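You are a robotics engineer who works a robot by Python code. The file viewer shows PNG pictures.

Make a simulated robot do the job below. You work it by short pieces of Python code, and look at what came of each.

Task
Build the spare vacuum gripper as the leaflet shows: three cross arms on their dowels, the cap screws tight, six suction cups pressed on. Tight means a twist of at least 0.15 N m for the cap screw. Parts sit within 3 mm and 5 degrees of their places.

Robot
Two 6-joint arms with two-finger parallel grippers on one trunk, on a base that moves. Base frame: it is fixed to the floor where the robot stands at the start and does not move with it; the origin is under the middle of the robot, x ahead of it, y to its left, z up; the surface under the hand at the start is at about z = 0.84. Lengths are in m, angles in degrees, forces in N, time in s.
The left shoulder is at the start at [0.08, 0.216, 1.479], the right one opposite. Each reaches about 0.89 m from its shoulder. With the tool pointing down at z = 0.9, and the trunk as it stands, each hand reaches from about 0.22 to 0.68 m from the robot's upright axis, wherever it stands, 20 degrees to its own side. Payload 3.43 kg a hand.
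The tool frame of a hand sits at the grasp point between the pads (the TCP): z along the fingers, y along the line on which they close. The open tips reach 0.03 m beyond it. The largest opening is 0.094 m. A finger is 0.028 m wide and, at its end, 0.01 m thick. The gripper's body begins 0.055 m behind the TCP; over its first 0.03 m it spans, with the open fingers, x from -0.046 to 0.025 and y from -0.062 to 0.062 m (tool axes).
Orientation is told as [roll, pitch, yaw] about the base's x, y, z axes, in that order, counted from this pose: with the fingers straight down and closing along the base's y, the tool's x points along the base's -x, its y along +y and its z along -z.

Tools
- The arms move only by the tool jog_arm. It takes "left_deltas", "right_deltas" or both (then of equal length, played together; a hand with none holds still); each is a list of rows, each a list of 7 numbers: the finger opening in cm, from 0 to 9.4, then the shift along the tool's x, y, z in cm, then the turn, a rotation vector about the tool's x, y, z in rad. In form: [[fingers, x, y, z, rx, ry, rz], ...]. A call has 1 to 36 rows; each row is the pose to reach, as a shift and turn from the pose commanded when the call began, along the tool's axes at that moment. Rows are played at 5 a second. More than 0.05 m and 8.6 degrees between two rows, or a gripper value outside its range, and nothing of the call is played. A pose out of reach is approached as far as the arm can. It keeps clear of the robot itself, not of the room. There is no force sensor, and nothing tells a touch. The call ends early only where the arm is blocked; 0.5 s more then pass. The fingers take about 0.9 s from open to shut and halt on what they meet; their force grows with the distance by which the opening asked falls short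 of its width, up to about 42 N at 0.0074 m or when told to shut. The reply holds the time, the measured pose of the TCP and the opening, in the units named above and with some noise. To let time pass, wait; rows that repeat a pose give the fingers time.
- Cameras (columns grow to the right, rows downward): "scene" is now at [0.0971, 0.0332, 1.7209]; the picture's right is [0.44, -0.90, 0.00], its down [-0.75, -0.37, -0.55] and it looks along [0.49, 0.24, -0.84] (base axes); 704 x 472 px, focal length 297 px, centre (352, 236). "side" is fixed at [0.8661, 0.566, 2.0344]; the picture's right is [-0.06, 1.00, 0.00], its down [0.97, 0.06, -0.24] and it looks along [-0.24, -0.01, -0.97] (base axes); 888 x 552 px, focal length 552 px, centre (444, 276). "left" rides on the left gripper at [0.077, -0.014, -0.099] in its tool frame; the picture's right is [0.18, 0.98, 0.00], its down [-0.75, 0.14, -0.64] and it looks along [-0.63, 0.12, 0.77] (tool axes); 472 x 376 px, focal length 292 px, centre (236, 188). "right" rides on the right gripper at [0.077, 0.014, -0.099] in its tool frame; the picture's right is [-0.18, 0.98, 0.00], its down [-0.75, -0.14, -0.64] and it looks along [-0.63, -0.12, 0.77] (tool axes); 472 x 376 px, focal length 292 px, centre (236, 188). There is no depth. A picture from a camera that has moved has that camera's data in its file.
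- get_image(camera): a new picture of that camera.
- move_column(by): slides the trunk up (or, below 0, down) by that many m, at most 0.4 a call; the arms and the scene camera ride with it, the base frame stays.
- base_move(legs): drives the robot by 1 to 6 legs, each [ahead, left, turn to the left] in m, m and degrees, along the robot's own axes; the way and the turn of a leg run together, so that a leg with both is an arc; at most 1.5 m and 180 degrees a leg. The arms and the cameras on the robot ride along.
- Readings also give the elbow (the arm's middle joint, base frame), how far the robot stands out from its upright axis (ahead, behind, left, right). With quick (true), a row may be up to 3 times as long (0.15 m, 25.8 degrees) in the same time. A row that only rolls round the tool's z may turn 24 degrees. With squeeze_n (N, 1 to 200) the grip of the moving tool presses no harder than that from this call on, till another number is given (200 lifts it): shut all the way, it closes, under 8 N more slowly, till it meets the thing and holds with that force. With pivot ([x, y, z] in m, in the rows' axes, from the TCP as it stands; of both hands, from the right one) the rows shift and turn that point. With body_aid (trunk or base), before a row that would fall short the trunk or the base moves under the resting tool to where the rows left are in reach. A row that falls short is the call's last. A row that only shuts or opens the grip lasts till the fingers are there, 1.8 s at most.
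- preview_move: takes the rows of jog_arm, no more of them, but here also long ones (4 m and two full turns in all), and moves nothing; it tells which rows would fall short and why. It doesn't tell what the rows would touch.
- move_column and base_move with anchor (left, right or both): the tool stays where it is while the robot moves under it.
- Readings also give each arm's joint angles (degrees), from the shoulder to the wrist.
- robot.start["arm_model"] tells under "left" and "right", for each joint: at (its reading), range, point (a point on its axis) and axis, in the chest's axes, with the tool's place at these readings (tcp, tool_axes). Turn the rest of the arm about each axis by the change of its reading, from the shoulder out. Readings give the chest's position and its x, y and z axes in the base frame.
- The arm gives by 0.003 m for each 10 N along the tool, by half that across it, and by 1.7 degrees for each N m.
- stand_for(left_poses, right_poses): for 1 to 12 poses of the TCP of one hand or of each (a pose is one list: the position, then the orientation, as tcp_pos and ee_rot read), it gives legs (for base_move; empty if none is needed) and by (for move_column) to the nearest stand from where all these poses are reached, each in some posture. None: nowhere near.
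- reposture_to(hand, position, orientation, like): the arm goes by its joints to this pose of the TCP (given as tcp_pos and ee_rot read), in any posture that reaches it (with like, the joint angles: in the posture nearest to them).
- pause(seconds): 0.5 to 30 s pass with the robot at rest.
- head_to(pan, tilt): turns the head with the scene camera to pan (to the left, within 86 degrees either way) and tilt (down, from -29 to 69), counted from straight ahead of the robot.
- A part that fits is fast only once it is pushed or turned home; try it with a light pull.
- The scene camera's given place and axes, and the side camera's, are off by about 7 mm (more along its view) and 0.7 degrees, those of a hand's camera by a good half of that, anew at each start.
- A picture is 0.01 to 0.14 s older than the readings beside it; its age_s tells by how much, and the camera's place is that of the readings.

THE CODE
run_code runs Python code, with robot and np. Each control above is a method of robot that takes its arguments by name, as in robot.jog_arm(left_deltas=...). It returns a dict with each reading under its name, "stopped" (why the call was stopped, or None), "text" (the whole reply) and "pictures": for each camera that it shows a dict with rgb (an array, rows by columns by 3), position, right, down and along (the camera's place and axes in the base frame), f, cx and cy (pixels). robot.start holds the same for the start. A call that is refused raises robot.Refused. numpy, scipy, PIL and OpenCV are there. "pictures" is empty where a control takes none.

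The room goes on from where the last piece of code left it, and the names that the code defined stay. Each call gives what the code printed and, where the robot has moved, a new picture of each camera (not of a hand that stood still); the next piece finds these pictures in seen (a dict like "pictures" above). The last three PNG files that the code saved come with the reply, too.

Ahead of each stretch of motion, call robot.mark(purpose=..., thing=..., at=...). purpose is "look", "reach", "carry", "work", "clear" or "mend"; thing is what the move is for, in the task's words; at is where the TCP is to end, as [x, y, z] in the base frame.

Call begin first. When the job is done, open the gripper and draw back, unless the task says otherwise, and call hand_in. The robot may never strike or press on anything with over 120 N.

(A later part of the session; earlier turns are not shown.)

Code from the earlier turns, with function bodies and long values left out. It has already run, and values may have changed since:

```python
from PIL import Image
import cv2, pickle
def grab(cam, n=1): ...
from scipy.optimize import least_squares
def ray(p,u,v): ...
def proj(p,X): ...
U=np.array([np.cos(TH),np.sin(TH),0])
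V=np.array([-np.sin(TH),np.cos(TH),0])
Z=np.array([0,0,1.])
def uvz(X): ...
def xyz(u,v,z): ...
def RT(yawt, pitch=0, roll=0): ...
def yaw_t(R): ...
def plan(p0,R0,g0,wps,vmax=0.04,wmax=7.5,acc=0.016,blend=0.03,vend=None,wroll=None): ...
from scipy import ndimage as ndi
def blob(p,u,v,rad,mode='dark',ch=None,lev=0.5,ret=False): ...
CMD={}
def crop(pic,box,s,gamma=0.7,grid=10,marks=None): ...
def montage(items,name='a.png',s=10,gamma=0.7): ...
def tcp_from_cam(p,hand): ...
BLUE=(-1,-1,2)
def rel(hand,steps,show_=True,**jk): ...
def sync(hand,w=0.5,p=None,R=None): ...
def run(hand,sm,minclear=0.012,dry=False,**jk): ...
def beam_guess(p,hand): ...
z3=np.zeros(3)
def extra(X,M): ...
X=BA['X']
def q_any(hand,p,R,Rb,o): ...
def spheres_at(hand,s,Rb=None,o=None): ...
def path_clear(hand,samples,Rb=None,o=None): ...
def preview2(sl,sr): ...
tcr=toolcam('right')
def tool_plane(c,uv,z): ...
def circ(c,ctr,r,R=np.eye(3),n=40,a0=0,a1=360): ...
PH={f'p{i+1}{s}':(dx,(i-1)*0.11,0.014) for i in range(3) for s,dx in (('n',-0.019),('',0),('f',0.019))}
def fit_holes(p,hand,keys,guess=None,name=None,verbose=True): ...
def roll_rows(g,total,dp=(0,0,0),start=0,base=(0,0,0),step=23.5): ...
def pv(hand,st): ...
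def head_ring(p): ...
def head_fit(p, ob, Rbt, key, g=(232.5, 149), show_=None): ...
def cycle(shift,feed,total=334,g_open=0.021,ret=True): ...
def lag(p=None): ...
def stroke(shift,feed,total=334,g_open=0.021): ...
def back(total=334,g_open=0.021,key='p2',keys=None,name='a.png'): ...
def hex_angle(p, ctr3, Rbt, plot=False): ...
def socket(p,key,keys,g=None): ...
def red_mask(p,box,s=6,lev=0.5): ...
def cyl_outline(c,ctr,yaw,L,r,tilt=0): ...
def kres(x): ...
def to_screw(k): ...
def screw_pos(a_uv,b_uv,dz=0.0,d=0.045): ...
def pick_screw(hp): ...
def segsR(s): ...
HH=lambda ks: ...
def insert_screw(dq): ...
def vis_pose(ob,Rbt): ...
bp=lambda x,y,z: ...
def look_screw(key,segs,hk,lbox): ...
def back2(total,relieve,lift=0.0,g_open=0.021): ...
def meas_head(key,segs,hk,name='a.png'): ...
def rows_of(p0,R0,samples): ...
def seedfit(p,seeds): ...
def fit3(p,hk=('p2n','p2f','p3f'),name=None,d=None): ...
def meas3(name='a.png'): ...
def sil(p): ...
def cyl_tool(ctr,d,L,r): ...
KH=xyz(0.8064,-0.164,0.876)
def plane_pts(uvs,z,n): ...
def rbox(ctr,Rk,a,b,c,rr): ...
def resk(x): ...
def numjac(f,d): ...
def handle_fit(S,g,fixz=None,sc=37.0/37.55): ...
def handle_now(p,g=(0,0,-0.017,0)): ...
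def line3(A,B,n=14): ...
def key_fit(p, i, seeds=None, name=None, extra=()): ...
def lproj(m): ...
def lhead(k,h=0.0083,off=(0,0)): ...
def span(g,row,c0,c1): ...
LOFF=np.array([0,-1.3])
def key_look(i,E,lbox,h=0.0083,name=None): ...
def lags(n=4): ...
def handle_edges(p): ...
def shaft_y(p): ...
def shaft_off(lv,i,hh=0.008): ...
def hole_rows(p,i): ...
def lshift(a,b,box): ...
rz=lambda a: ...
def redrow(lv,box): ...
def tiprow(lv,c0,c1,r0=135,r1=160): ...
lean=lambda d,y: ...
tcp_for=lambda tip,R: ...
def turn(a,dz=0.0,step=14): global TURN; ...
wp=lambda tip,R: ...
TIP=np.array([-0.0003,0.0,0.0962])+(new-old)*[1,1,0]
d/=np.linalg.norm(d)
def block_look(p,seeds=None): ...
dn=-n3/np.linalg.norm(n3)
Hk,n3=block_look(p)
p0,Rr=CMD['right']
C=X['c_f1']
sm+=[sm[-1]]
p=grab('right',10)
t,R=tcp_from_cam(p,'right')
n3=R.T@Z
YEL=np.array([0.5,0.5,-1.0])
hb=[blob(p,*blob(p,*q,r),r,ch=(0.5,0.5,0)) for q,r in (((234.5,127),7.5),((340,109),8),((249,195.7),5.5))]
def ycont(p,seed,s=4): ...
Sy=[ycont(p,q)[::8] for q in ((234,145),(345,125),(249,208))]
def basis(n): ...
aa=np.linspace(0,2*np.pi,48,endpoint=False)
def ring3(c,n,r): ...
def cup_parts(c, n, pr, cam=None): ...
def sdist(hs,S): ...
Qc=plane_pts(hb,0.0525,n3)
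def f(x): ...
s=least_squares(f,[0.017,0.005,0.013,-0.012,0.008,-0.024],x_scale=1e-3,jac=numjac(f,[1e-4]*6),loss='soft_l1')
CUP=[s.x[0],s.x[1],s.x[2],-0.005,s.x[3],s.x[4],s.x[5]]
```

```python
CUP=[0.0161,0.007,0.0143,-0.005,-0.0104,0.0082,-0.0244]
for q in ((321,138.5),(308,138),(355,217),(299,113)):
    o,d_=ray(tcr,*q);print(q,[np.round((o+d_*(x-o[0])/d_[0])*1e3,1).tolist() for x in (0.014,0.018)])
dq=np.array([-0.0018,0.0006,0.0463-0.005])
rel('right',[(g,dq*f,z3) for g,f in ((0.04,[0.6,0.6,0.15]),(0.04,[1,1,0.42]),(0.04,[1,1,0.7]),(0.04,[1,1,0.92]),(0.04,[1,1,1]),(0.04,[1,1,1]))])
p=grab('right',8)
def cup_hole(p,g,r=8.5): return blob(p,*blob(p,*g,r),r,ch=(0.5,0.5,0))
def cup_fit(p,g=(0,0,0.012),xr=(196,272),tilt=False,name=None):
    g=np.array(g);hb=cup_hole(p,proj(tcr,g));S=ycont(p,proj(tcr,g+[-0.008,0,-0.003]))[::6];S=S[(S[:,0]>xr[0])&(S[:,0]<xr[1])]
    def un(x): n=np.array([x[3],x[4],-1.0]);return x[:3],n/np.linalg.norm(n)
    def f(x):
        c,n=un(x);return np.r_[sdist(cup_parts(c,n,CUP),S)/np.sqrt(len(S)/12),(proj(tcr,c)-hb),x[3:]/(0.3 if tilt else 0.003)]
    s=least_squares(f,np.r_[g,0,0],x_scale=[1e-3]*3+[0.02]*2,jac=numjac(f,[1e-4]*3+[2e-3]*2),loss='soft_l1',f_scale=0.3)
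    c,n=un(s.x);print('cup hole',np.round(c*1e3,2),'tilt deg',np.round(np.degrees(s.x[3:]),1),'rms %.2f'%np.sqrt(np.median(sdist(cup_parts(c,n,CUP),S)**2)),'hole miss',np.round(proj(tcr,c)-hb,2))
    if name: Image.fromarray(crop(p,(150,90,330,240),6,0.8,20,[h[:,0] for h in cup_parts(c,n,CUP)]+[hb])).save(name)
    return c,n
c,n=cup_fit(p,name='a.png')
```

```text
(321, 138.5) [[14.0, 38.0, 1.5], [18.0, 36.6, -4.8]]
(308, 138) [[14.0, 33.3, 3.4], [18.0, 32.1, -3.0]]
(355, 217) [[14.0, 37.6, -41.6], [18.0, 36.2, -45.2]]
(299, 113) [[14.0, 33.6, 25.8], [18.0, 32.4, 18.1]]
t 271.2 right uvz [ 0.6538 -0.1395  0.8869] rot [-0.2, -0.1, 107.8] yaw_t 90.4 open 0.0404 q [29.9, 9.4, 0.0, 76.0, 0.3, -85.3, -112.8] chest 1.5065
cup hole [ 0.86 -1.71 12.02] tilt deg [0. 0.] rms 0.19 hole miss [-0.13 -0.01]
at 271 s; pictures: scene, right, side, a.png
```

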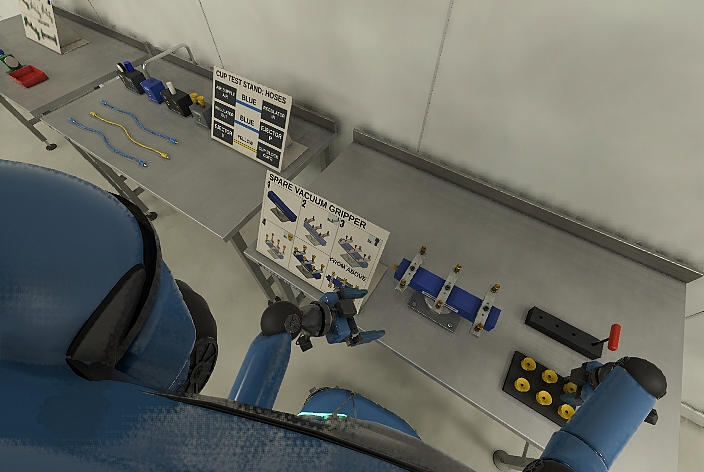

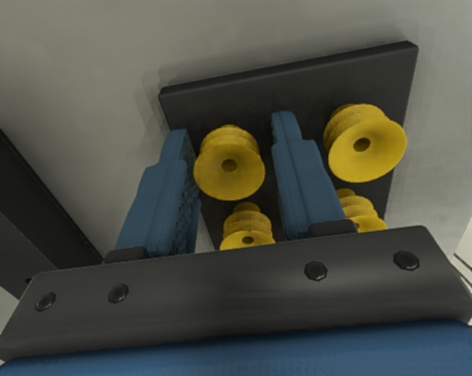

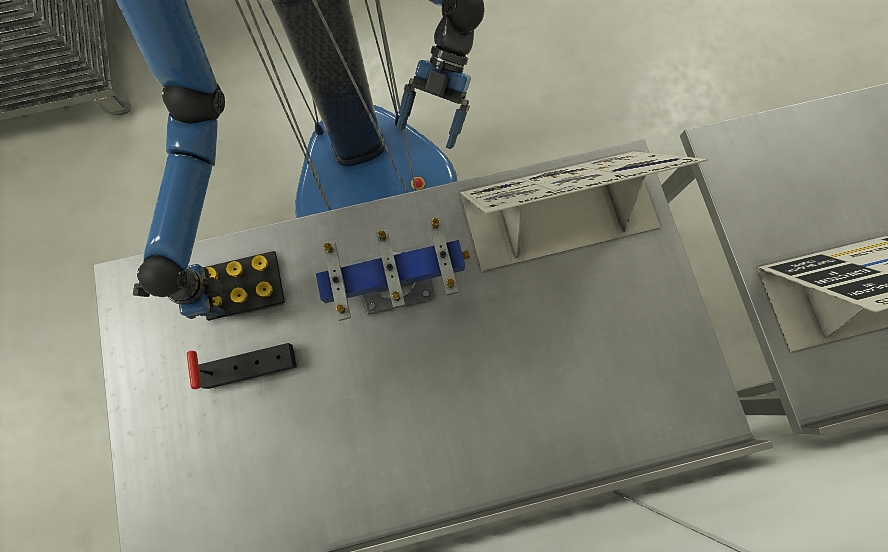

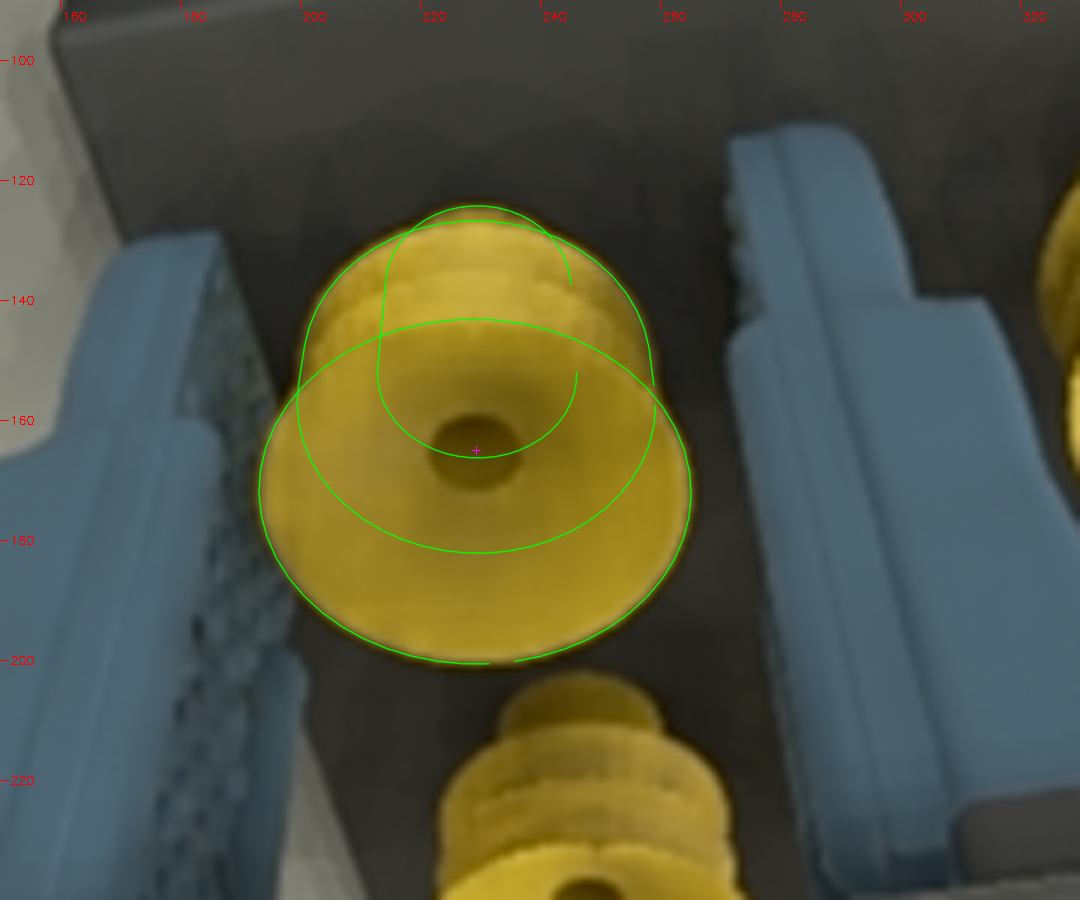

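```python
dq=np.array([0.0005,-0.0012,0])
rel('right',[(0.04,dq,z3),(0,dq,z3)])
p=grab('right',8);c,n=cup_fit(p,name='a.png',xr=(204,258));c2,n2=cup_fit(p,tilt=True,xr=(204,258))
sync('right',0.3,*tcp_from_cam(p,'right'))
STUD={'%d%s'%(i+1,s_):np.array([x,y,0.0482]) for i,y in enumerate((-0.11,0,0.11)) for s_,x in (('n',-0.065),('f',0.065))}
print({k:np.round(uvz(bp(*v)),4).tolist() for k,v in STUD.items()})
def carry_path(key,cb,gap=0.005,yaw=90.3,lean_=0):
    p0,Rr=CMD['right'];S_=bp(*STUD[key]);su=uvz(S_);Rt=lean(lean_,yaw);zt=0.9935+0.012+cb[2]
    hv=S_+gap*Z-Rt@cb
    w=[(np.r_[p0[:2],0.935],Rr,0),(xyz(0.70,0.045,zt-0.003),RT(yaw),0)]
    if su[1]>0.2: w+=[(xyz(0.70,0.135,zt),RT(yaw),0)]
    w+=[(np.r_[hv[:2],zt]-0.012*V,Rt,0),(hv,Rt,0)]
    sm=plan(p0,Rr,0,w,blend=0.016,vmax=0.045,wmax=8,acc=0.013,vend=0.003);return sm+[sm[-1]]
cb=c+n*CUP[6];print('cup bottom',cb)
sm=carry_path('3f',cb);print([(np.round(uvz(a[0]+a[1]@cb),3).tolist()) for a in sm]);run('right',sm,dry=True)
```

```text
t 272.1 right uvz [ 0.6565 -0.1416  0.8889] rot [-0.2, -0.1, 107.8] yaw_t 90.4 open 0.0293 q [29.9, 9.8, 0.0, 75.6, 0.3, -85.3, -112.9] chest 1.5065
cup hole [-0.74  0.2  13.26] tilt deg [0. 0.] rms 0.26 hole miss [-1.7   2.81]
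cup hole [-0.41  0.6  12.96] tilt deg [0.7 2.6] rms 0.27 hole miss [-0.99  2.5 ]
meas-cmd mm [ 0.3 -1.1 -0.3] deg [ 0.29 -0.17  0.05]
{'1n': [0.6296, 0.1347, 0.9935], '1f': [0.7596, 0.1355, 0.9935], '2n': [0.6289, 0.2447, 0.9935], '2f': [0.7589, 0.2455, 0.9935], '3n': [0.6282, 0.3546, 0.9935], '3f': [0.7582, 0.3555, 0.9935]}
cup bottom [-0.0007  0.0002  0.0377]
[[0.657, -0.139, 0.859], [0.657, -0.139, 0.88], [0.66, -0.125, 0.905], [0.669, -0.09, 0.925], [0.677, -0.054, 0.946], [0.685, -0.018, 0.966], [0.693, 0.018, 0.987], [0.7, 0.056, 1.002], [0.7, 0.098, 1.004], [0.702, 0.139, 1.005], [0.712, 0.18, 1.006], [0.724, 0.221, 1.006], [0.735, 0.261, 1.006], [0.745, 0.297, 1.006], [0.753, 0.324, 1.006], [0.757, 0.343, 1.004], [0.758, 0.353, 1.0], [0.758, 0.355, 0.999], [0.758, 0.355, 0.999]]
{'n': 19, 'clear': 0.046, 'row': 17, 'sph': 36, 'elbow': (50, 99), 'q6min': -111.6, 'q7': (-112, -55)}
every row is in reach
at 272 s; pictures: scene, right, side, a.png
```

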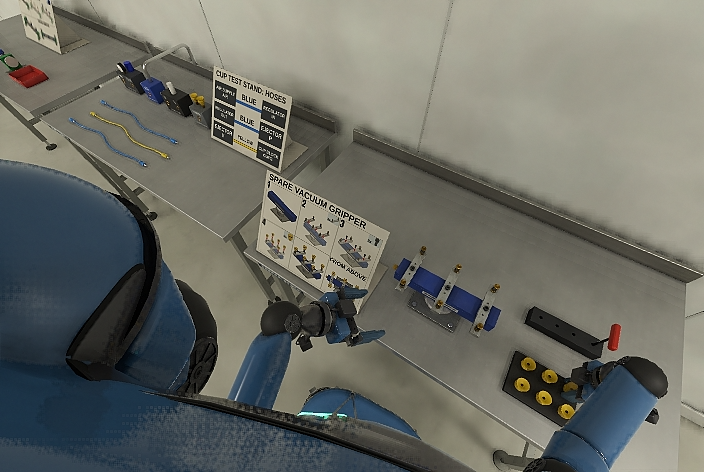

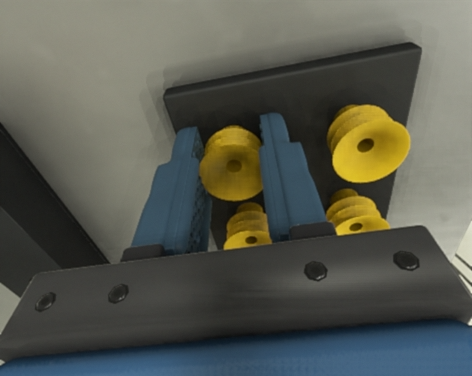

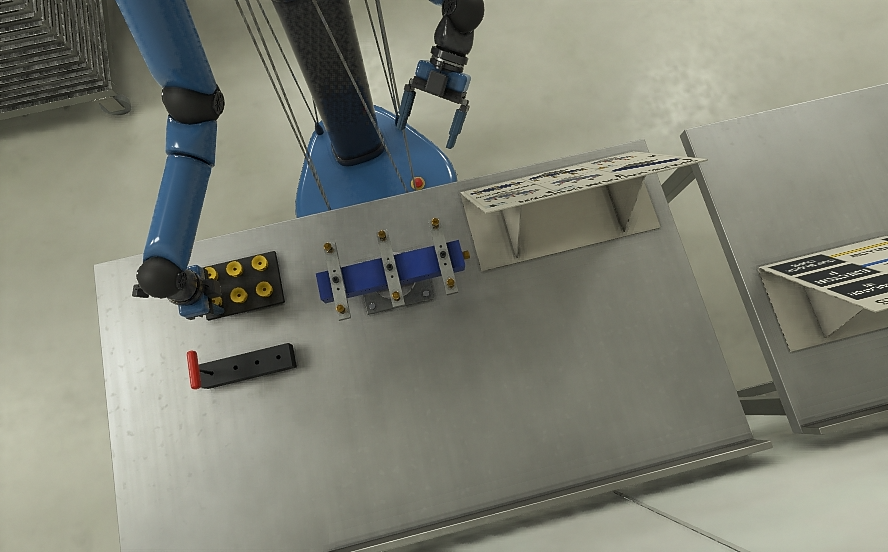

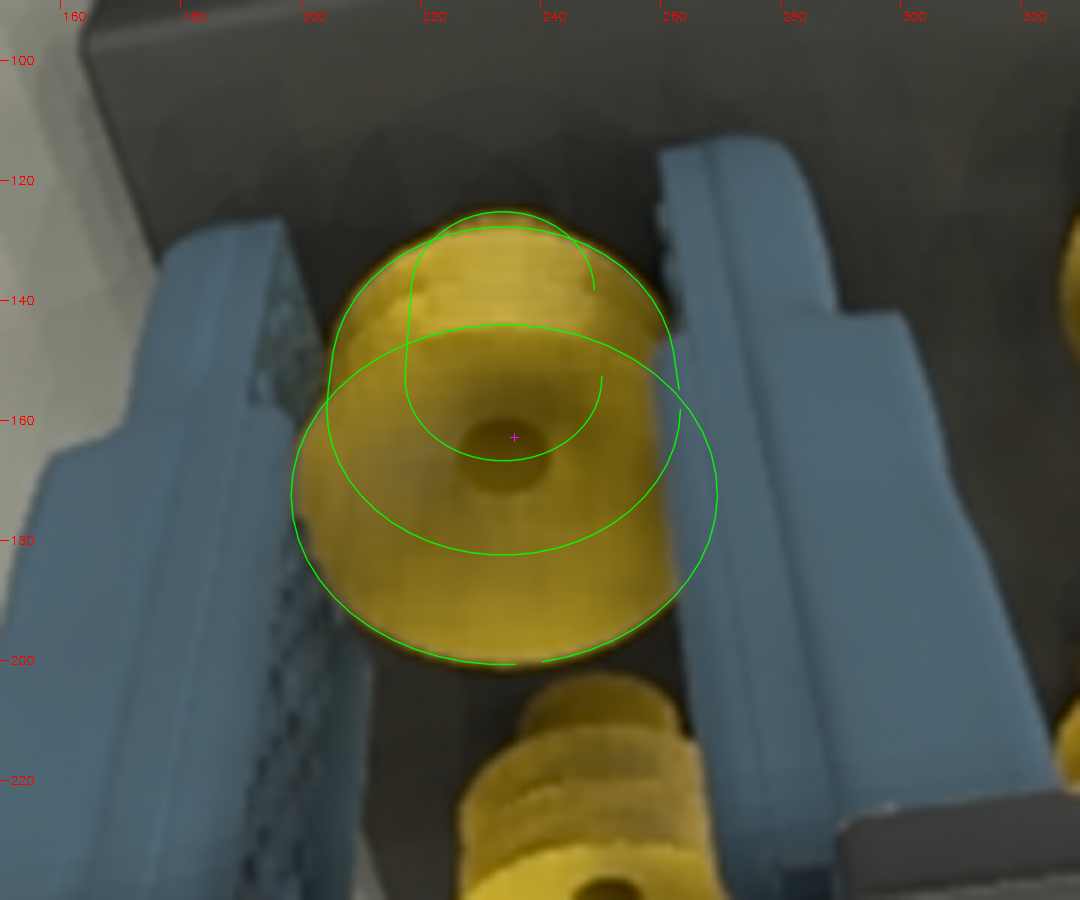

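```python
def cup_hole(p,g,r=0.0035,z=0.012):
    L=np.log(ndi.gaussian_filter(p['rgb'][...,:2].mean(2),0.7)+5);c0=tool_plane(tcr,g,z)
    ro=proj(tcr,ring3(c0,np.array([0,0,-1.]),r*1.17))-g;ri=proj(tcr,ring3(c0,np.array([0,0,-1.]),r*0.83))-g
    sam=lambda uv: ndi.map_coordinates(L,[uv[:,1]-0.5,uv[:,0]-0.5],order=1)
    sc=lambda q: np.sqrt(np.clip(sam(ro+q)-sam(ri+q),0,None)+1e-3).mean()
    G=[np.array(g)+[a,b] for a in np.arange(-8,8.1,1) for b in np.arange(-8,8.1,1)];q=max(G,key=sc)
    for st_ in (0.25,0.08): q=max([q+[a*st_,b*st_] for a in range(-4,5) for b in range(-4,5)],key=sc)
    return q
c,n=cup_fit(p,xr=(204,258));c2,n2=cup_fit(p,tilt=True,xr=(204,258))
print(tool_plane(tcr,cup_hole(p,proj(tcr,c)),0.0122))
cb=np.array([0.0002,0.0002,0.0368])
sm=carry_path('3f',cb)
robot.mark(purpose='carry',thing='first suction cup',at=list(bp(*STUD['3f'])+0.029*Z))
run('right',sm)
p=grab('right',10);lv=grab('left',10)
ob,Rbt=beam_guess(p,'right')
Image.fromarray(crop(p,(60,0,472,280),3,0.8,20,[proj(tcr,ob+Rbt@np.array(PH[k])) for k in PH])).save('a.png')
montage([(lv,(305,100,365,185))],'b.png',s=12,gamma=0.7)
```

```text
cup hole [-0.78  0.18 13.25] tilt deg [0. 0.] rms 0.22 hole miss [-0.25 -0.3 ]
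cup hole [-0.69  0.35 13.18] tilt deg [0.1 1.5] rms 0.26 hole miss [ 0.07 -0.41]
[-0.0002  0.0004  0.0122]
{'n': 19, 'clear': 0.045, 'row': 17, 'sph': 36, 'elbow': (50, 99), 'q6min': -111.5, 'q7': (-112, -55)}
t 276.0 right uvz [0.76   0.3541 1.033 ] rot [-0.2, 0.1, 107.7] yaw_t 90.3 open 0.0295 q [-27.5, 42.4, 0.0, 50.0, -0.2, -92.3, -55.4] chest 1.5065
at 276 s; pictures: scene, right, side, a.png, b.png
```

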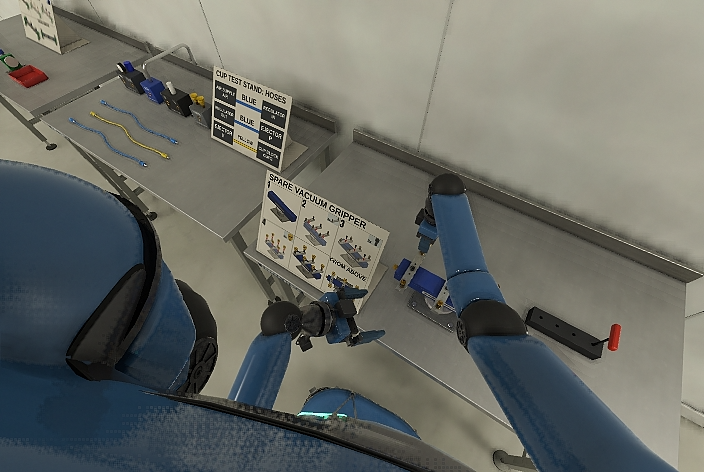

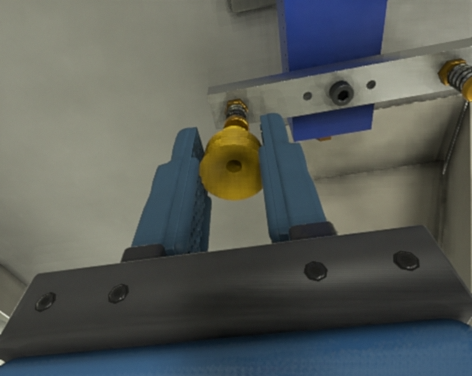

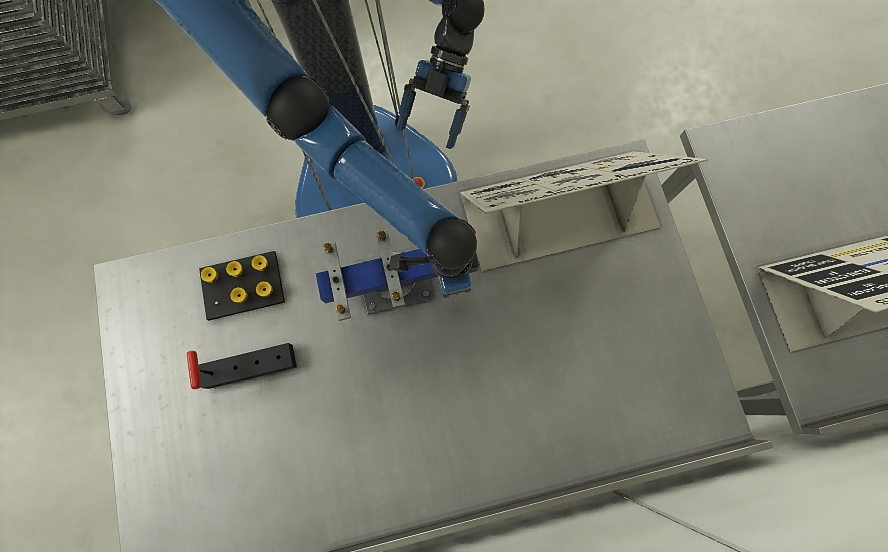

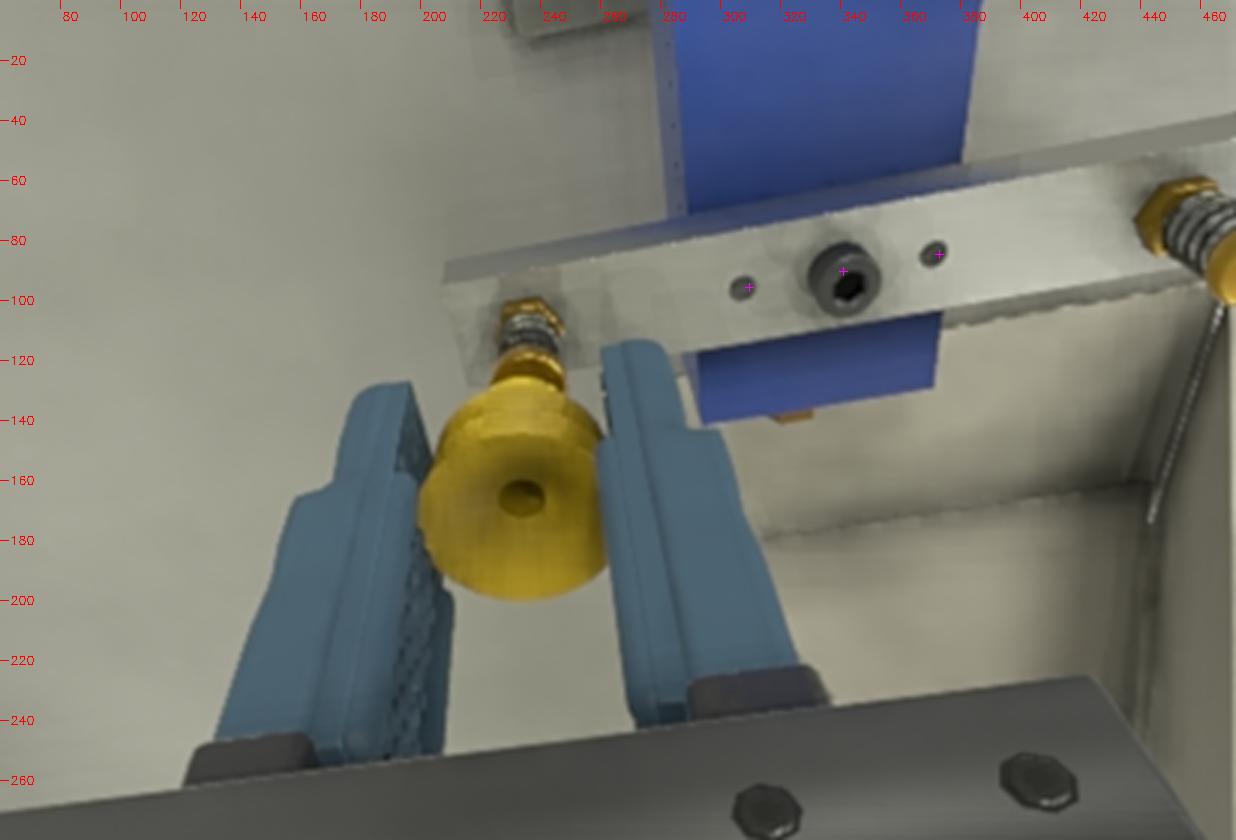

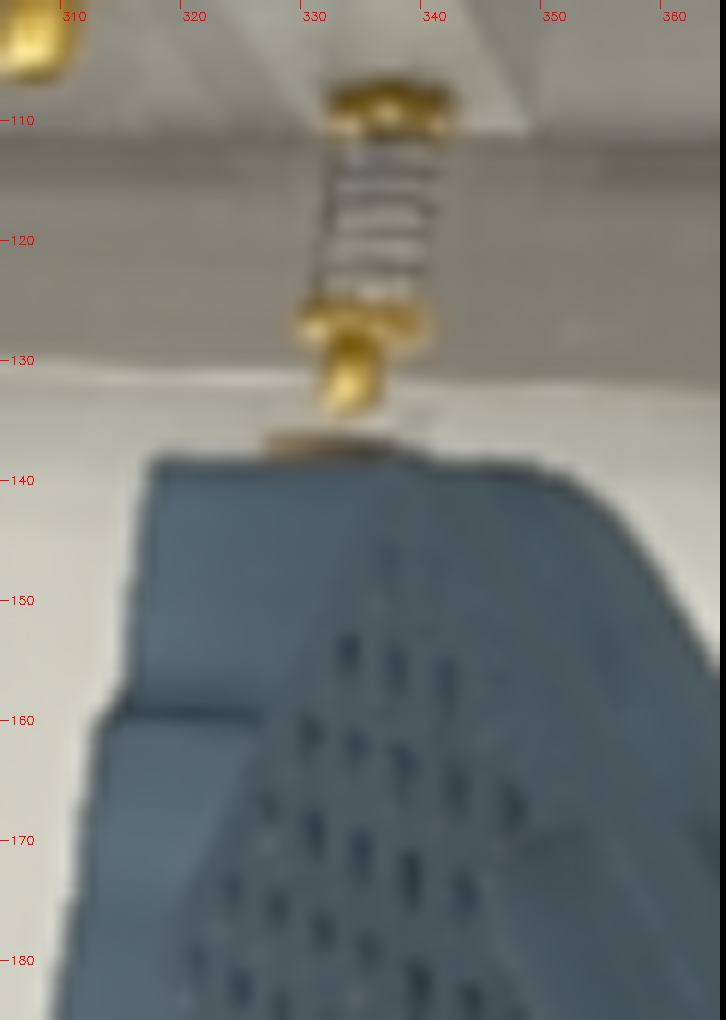

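```python
E3f=[((-0.028,0.09,0),(-0.028,0.065,0),BLUE,0.15),((0.026,0.15,0),(-0.026,0.15,0),BLUE,0.15),((-0.028,0.147,0),(-0.028,0.133,0),BLUE,0.25),((0.028,0.085,-0.04),(0.028,0.055,-0.04),BLUE,0.4)]
def stud_rings(ob,Rbt,key):
    m=STUD[key].copy();out=[]
    for z,r in ((0.014,0.0075),(0.0365,0.008),(0.0395,0.008)):
        m[2]=z;out.append(circ(tcr,ob+Rbt@m,r))
    return out
ob,Rbt=key_fit(p,3,name='c.png',extra=E3f);St=ob+Rbt@STUD['3f'];print('stud tip in tool',St*1e3,Rbt[:,2])
c,n=cup_fit(p,xr=(204,258))
montage([(p,(212,92,258,145),stud_rings(ob,Rbt,'3f')+[circ(tcr,cb,0.0082)]),(lv,(320,118,346,146),[lproj(STUD['3f'])+LOFF])],'a.png',s=18,gamma=0.7)
```

```text
shift vs readings mm [ 0.45 -1.62 -0.58] deg [0.12 0.07 0.09]
  res [[0.14, 0.13], [0.04, 0.05], [0.14, 0.02, -1.02], [-0.42, 0.06, -0.16], [0.03, -0.03, -0.05], [0.1, 0.22, 1.18]]
stud tip in tool [-1.0583  0.6808 40.9744] [ 0.0033 -0.0033 -1.    ]
cup hole [ 1.88  1.13 10.24] tilt deg [-0. -0.] rms 0.97 hole miss [ 0.82 -1.66]
at 276 s; pictures: c.png, a.png
```

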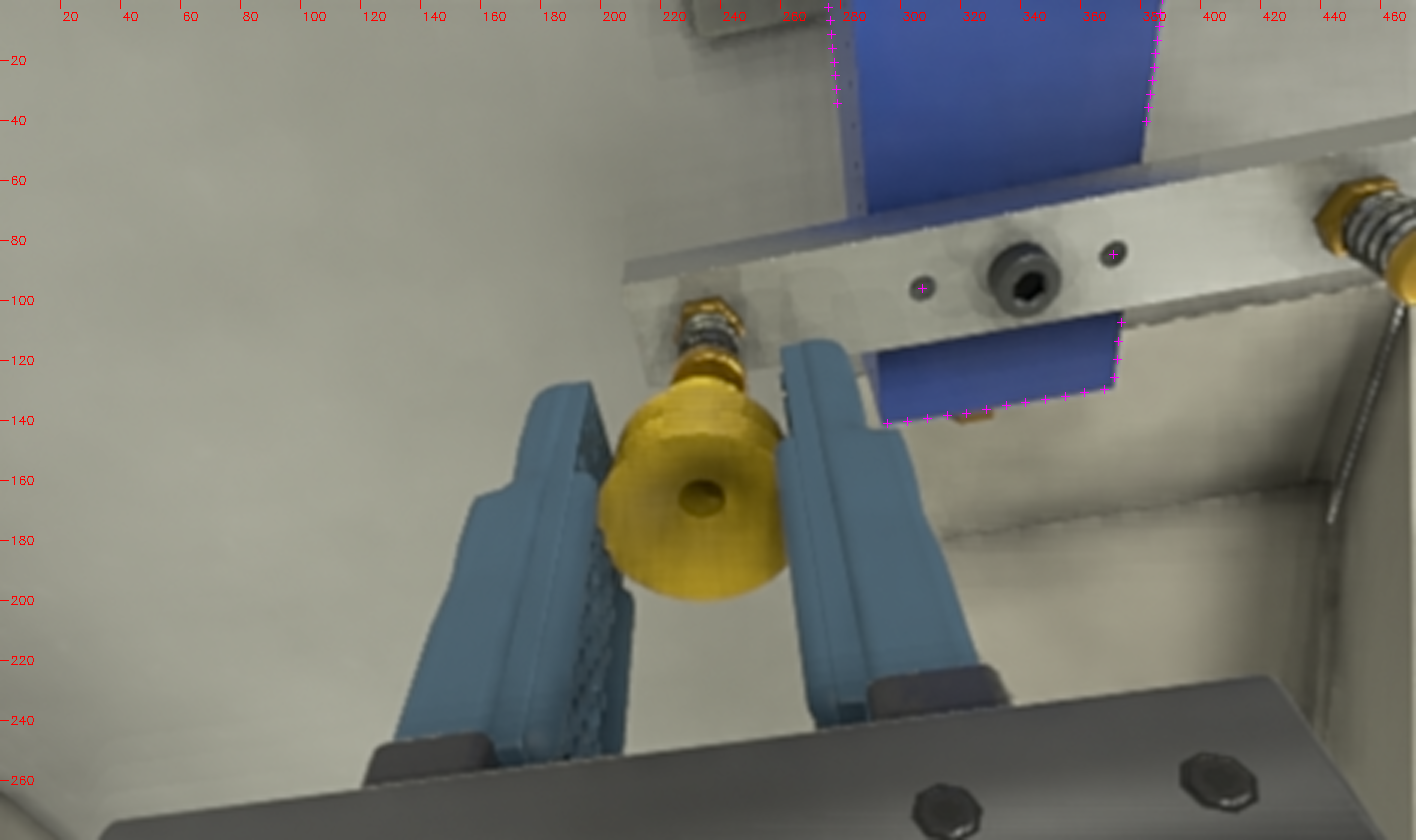

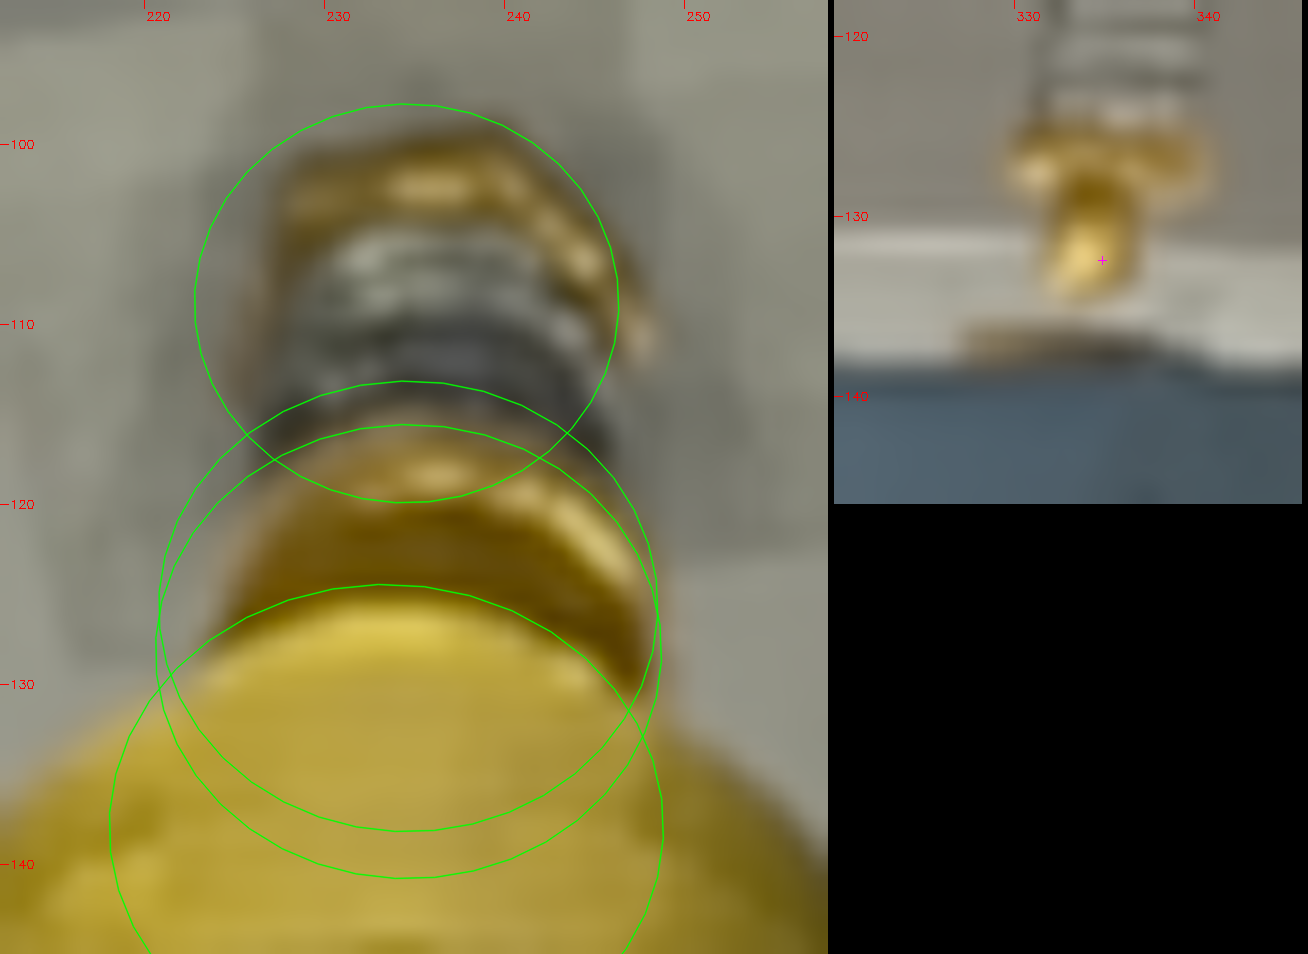

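```python
p_0,lv0,St0=p,lv,St
s=np.array([-0.0009,0.0006,0])
rel('right',[(0,s+[0,0,0.001],z3),(0,s+[0,0,0.0028],z3),(0,s+[0,0,0.005],z3),(0,s+[0,0,0.007],z3),(0,s+[0,0,0.007],z3)])
def cup_look(key,E,lbox,name='a.png'):
    p=grab('right',10);lv=grab('left',10)
    ob,Rbt=key_fit(p,int(key[0]),extra=E);St=ob+Rbt@STUD[key];print('stud tip in tool',np.round(St*1e3,2),Rbt[:,2],'cup hole px',np.round(cup_hole(p,np.array([234.,166])),2))
    montage([(p,(212,92,258,145),stud_rings(ob,Rbt,key)[:1]),(lv,lbox)],name,s=16,gamma=0.7);return p,lv,St
print(cup_hole(p_0,np.array([234.,166])))
p,lv,St=cup_look('3f',E3f,(310,103,346,165));print(lshift(lv0,lv,(310,150,325,175)))
```

```text
t 277.2 right uvz [0.7593 0.3551 1.0273] rot [-0.2, 0.1, 107.7] yaw_t 90.3 open 0.0295 q [-27.8, 42.4, 0.0, 48.5, -0.3, -90.9, -55.1] chest 1.5065
[234.17 166.33]
shift vs readings mm [-0.01 -1.68  1.45] deg [ 0.1   0.1  -0.11]
  res [[0.0, -0.01], [-0.02, 0.06], [0.03, -0.02, -1.08], [-2.25, 0.02, -0.09], [0.16, 0.05, -0.07], [-0.13, 0.02, 0.97]]
stud tip in tool [ 0.06 -0.73 34.23] [ 0.0052 -0.0055 -1.    ] cup hole px [234.17 166.33]
(np.float64(1.833333333333334), np.float64(-6.0), 0.9953647255897522)
at 277 s; pictures: scene, right, side, a.png
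```

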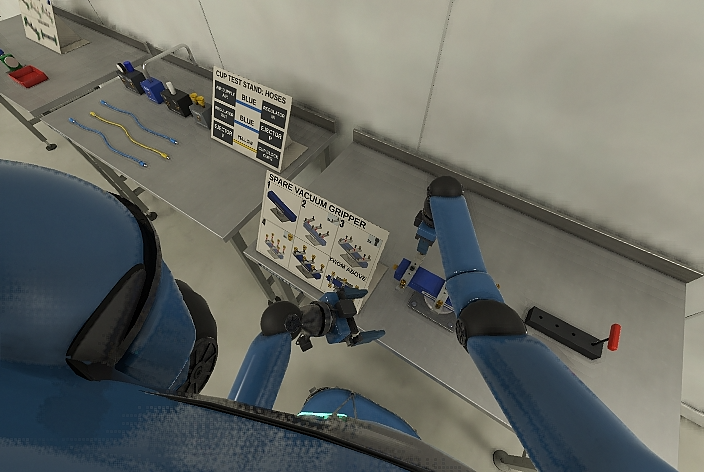

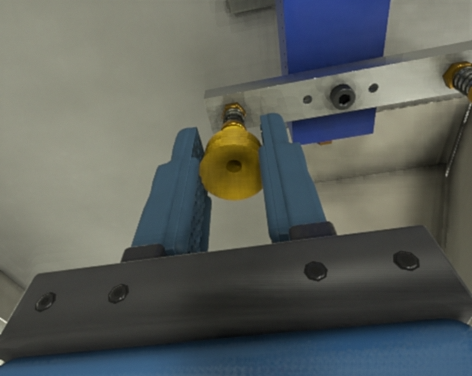

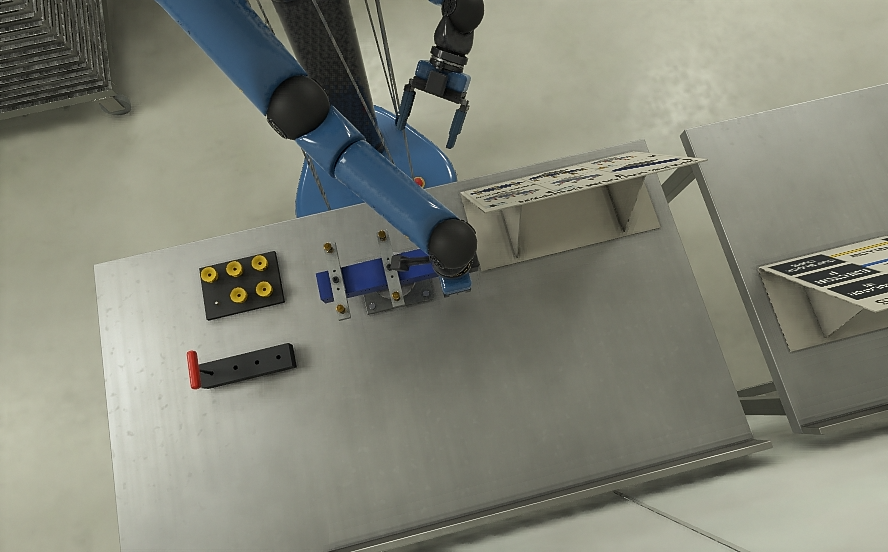

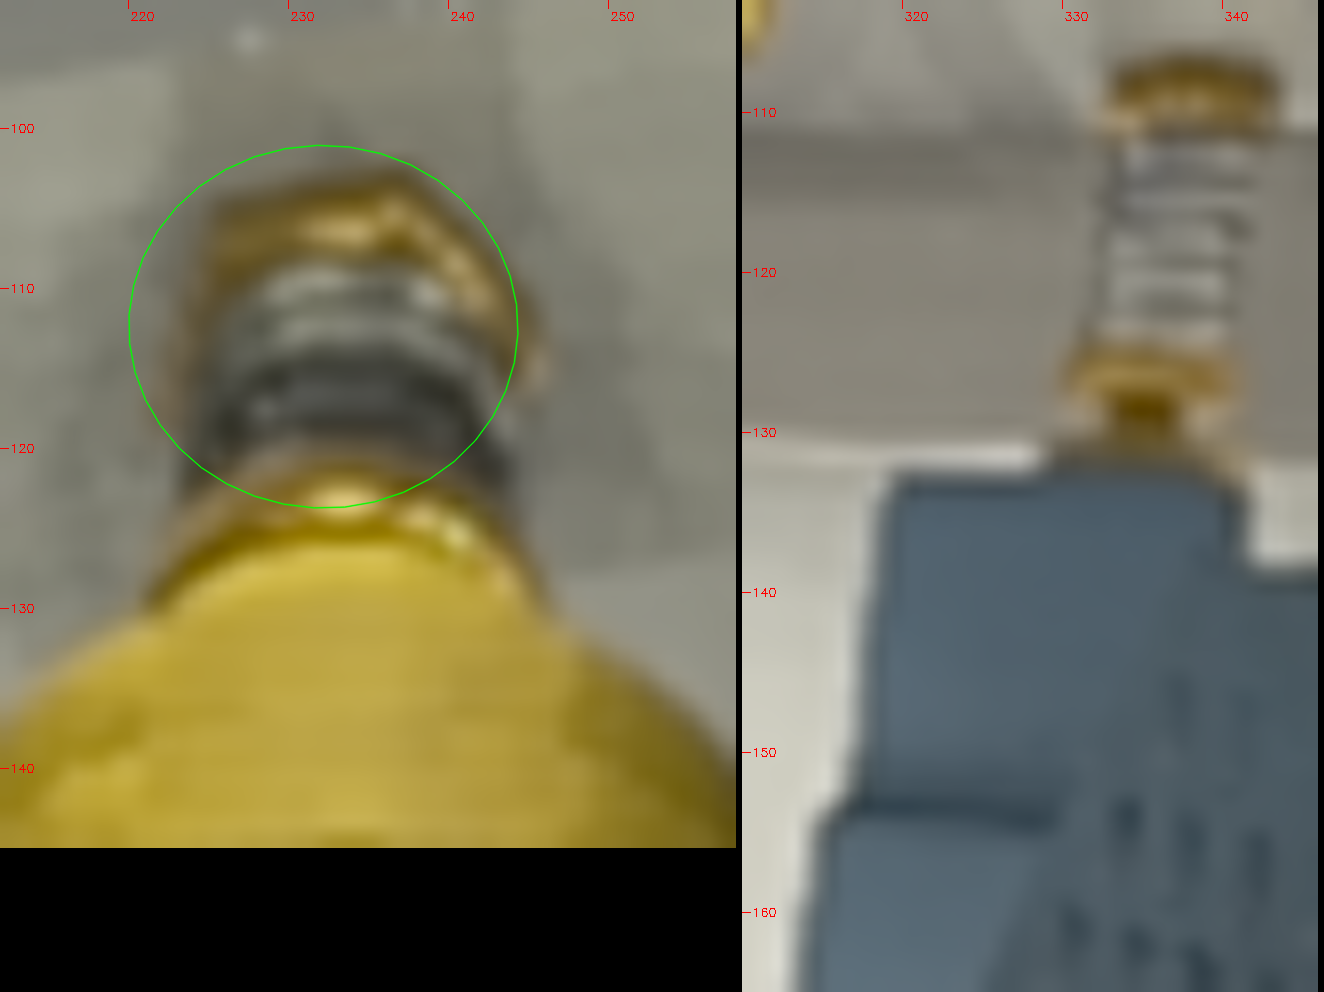

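```python
robot.mark(purpose='work',thing='first suction cup',at=list(bp(*STUD['3f'])+0.028*Z))
lv1,St1=lv,St
rel('right',[(0,np.array([0,0,z]),z3) for z in (0.002,0.005,0.0075,0.009,0.009)])
p,lv,St=cup_look('3f',E3f,(310,103,346,165));print(lshift(lv1,lv,(311,142,335,170)),'travel',(St1-St)*1e3)
```

```text
t 278.3 right uvz [0.7585 0.3554 1.0243] rot [-0.5, 0.0, 107.7] yaw_t 90.3 open 0.0295 q [-27.6, 42.6, 0.0, 47.3, -0.2, -89.6, -55.3] chest 1.5055
shift vs readings mm [ 0.01 -1.17  0.5 ] deg [ 0.1   0.09 -0.1 ]
  res [[-0.02, 0.05], [-0.02, -0.0], [0.01, -0.01, -1.15], [-2.17, 0.02, -0.0], [0.22, 0.01, -0.2], [-0.08, 0.01, 0.99]]
stud tip in tool [-0.44 -0.46 30.29] [ 0.0004 -0.0089 -1.    ] cup hole px [234.25 166.33]
(np.float64(0.5), np.float64(-3.5), 0.992623507976532) travel [ 0.5002 -0.2663  3.9366]
at 278 s; pictures: scene, right, side, a.png
```

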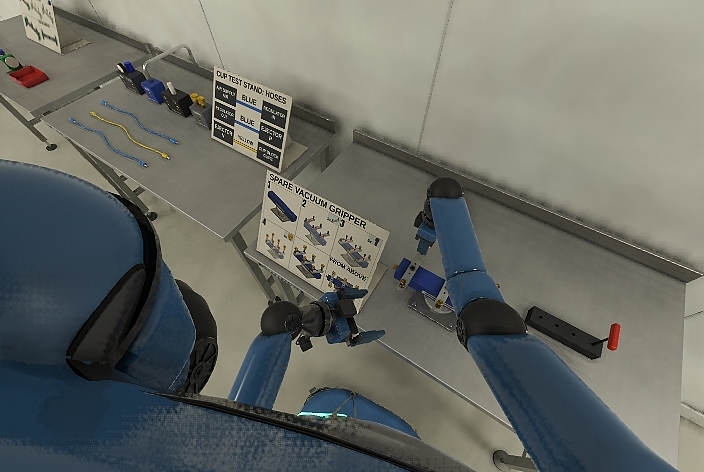

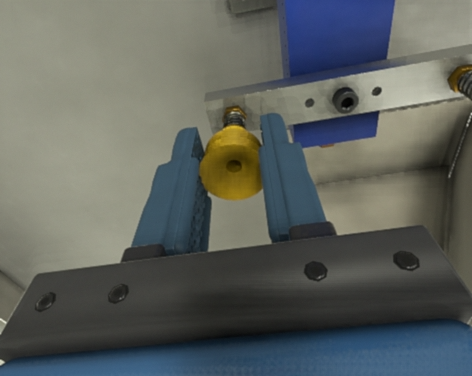

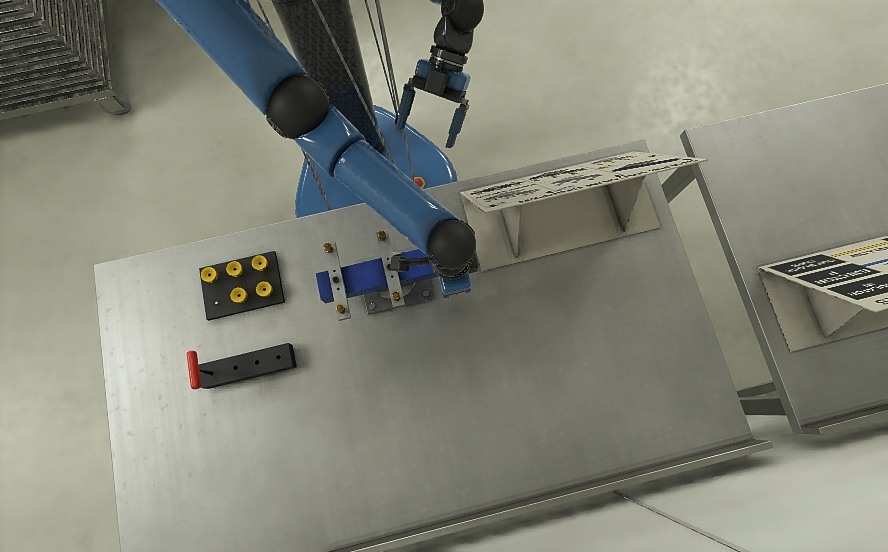

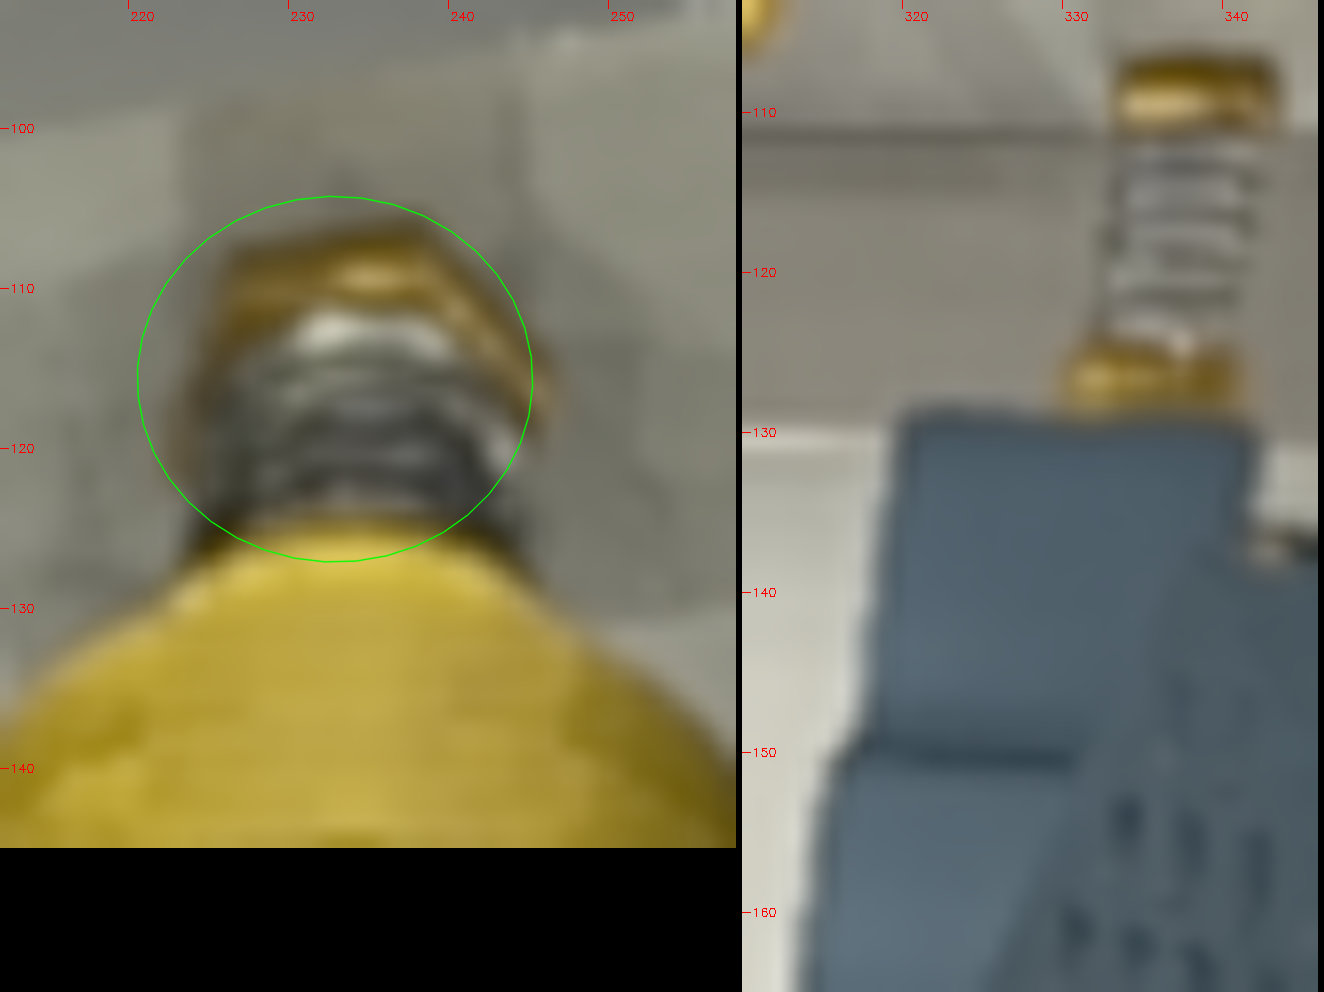

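```python
lv2,St2=lv,St
rel('right',[(0,np.array([0,0,z]),z3) for z in (0.002,0.0042,0.0042)])
p,lv,St=cup_look('3f',E3f,(310,103,346,165));print(lshift(lv2,lv,(311,140,335,168)),'bg',lshift(lv2,lv,(328,102,348,118)),'travel',(St2-St)*1e3)
```

```text
t 279.0 right uvz [0.7585 0.3554 1.0243] rot [-0.6, 0.0, 107.7] yaw_t 90.3 open 0.0295 q [-27.7, 43.0, 0.0, 46.5, -0.3, -89.2, -55.2] chest 1.5069
shift vs readings mm [ 0.15 -1.41  0.2 ] deg [ 0.17 -0.01 -0.01]
  res [[0.16, 0.11], [0.02, 0.2], [0.0, 0.04, -1.0], [1.75, 0.11, -0.16], [0.02, -0.12, -0.33], [0.2, 0.31, 1.32]]
stud tip in tool [-0.33 -0.51 29.7 ] [ 0.0011 -0.0085 -1.    ] cup hole px [234.25 166.25]
(np.float64(0.8333333333333339), np.float64(-0.16666666666666607), 0.9970400333404541) bg (np.float64(0.8333333333333339), np.float64(-0.16666666666666607), 0.9074921011924744) travel [-0.109   0.0428  0.5857]
at 279 s; pictures: scene, side, a.png
```

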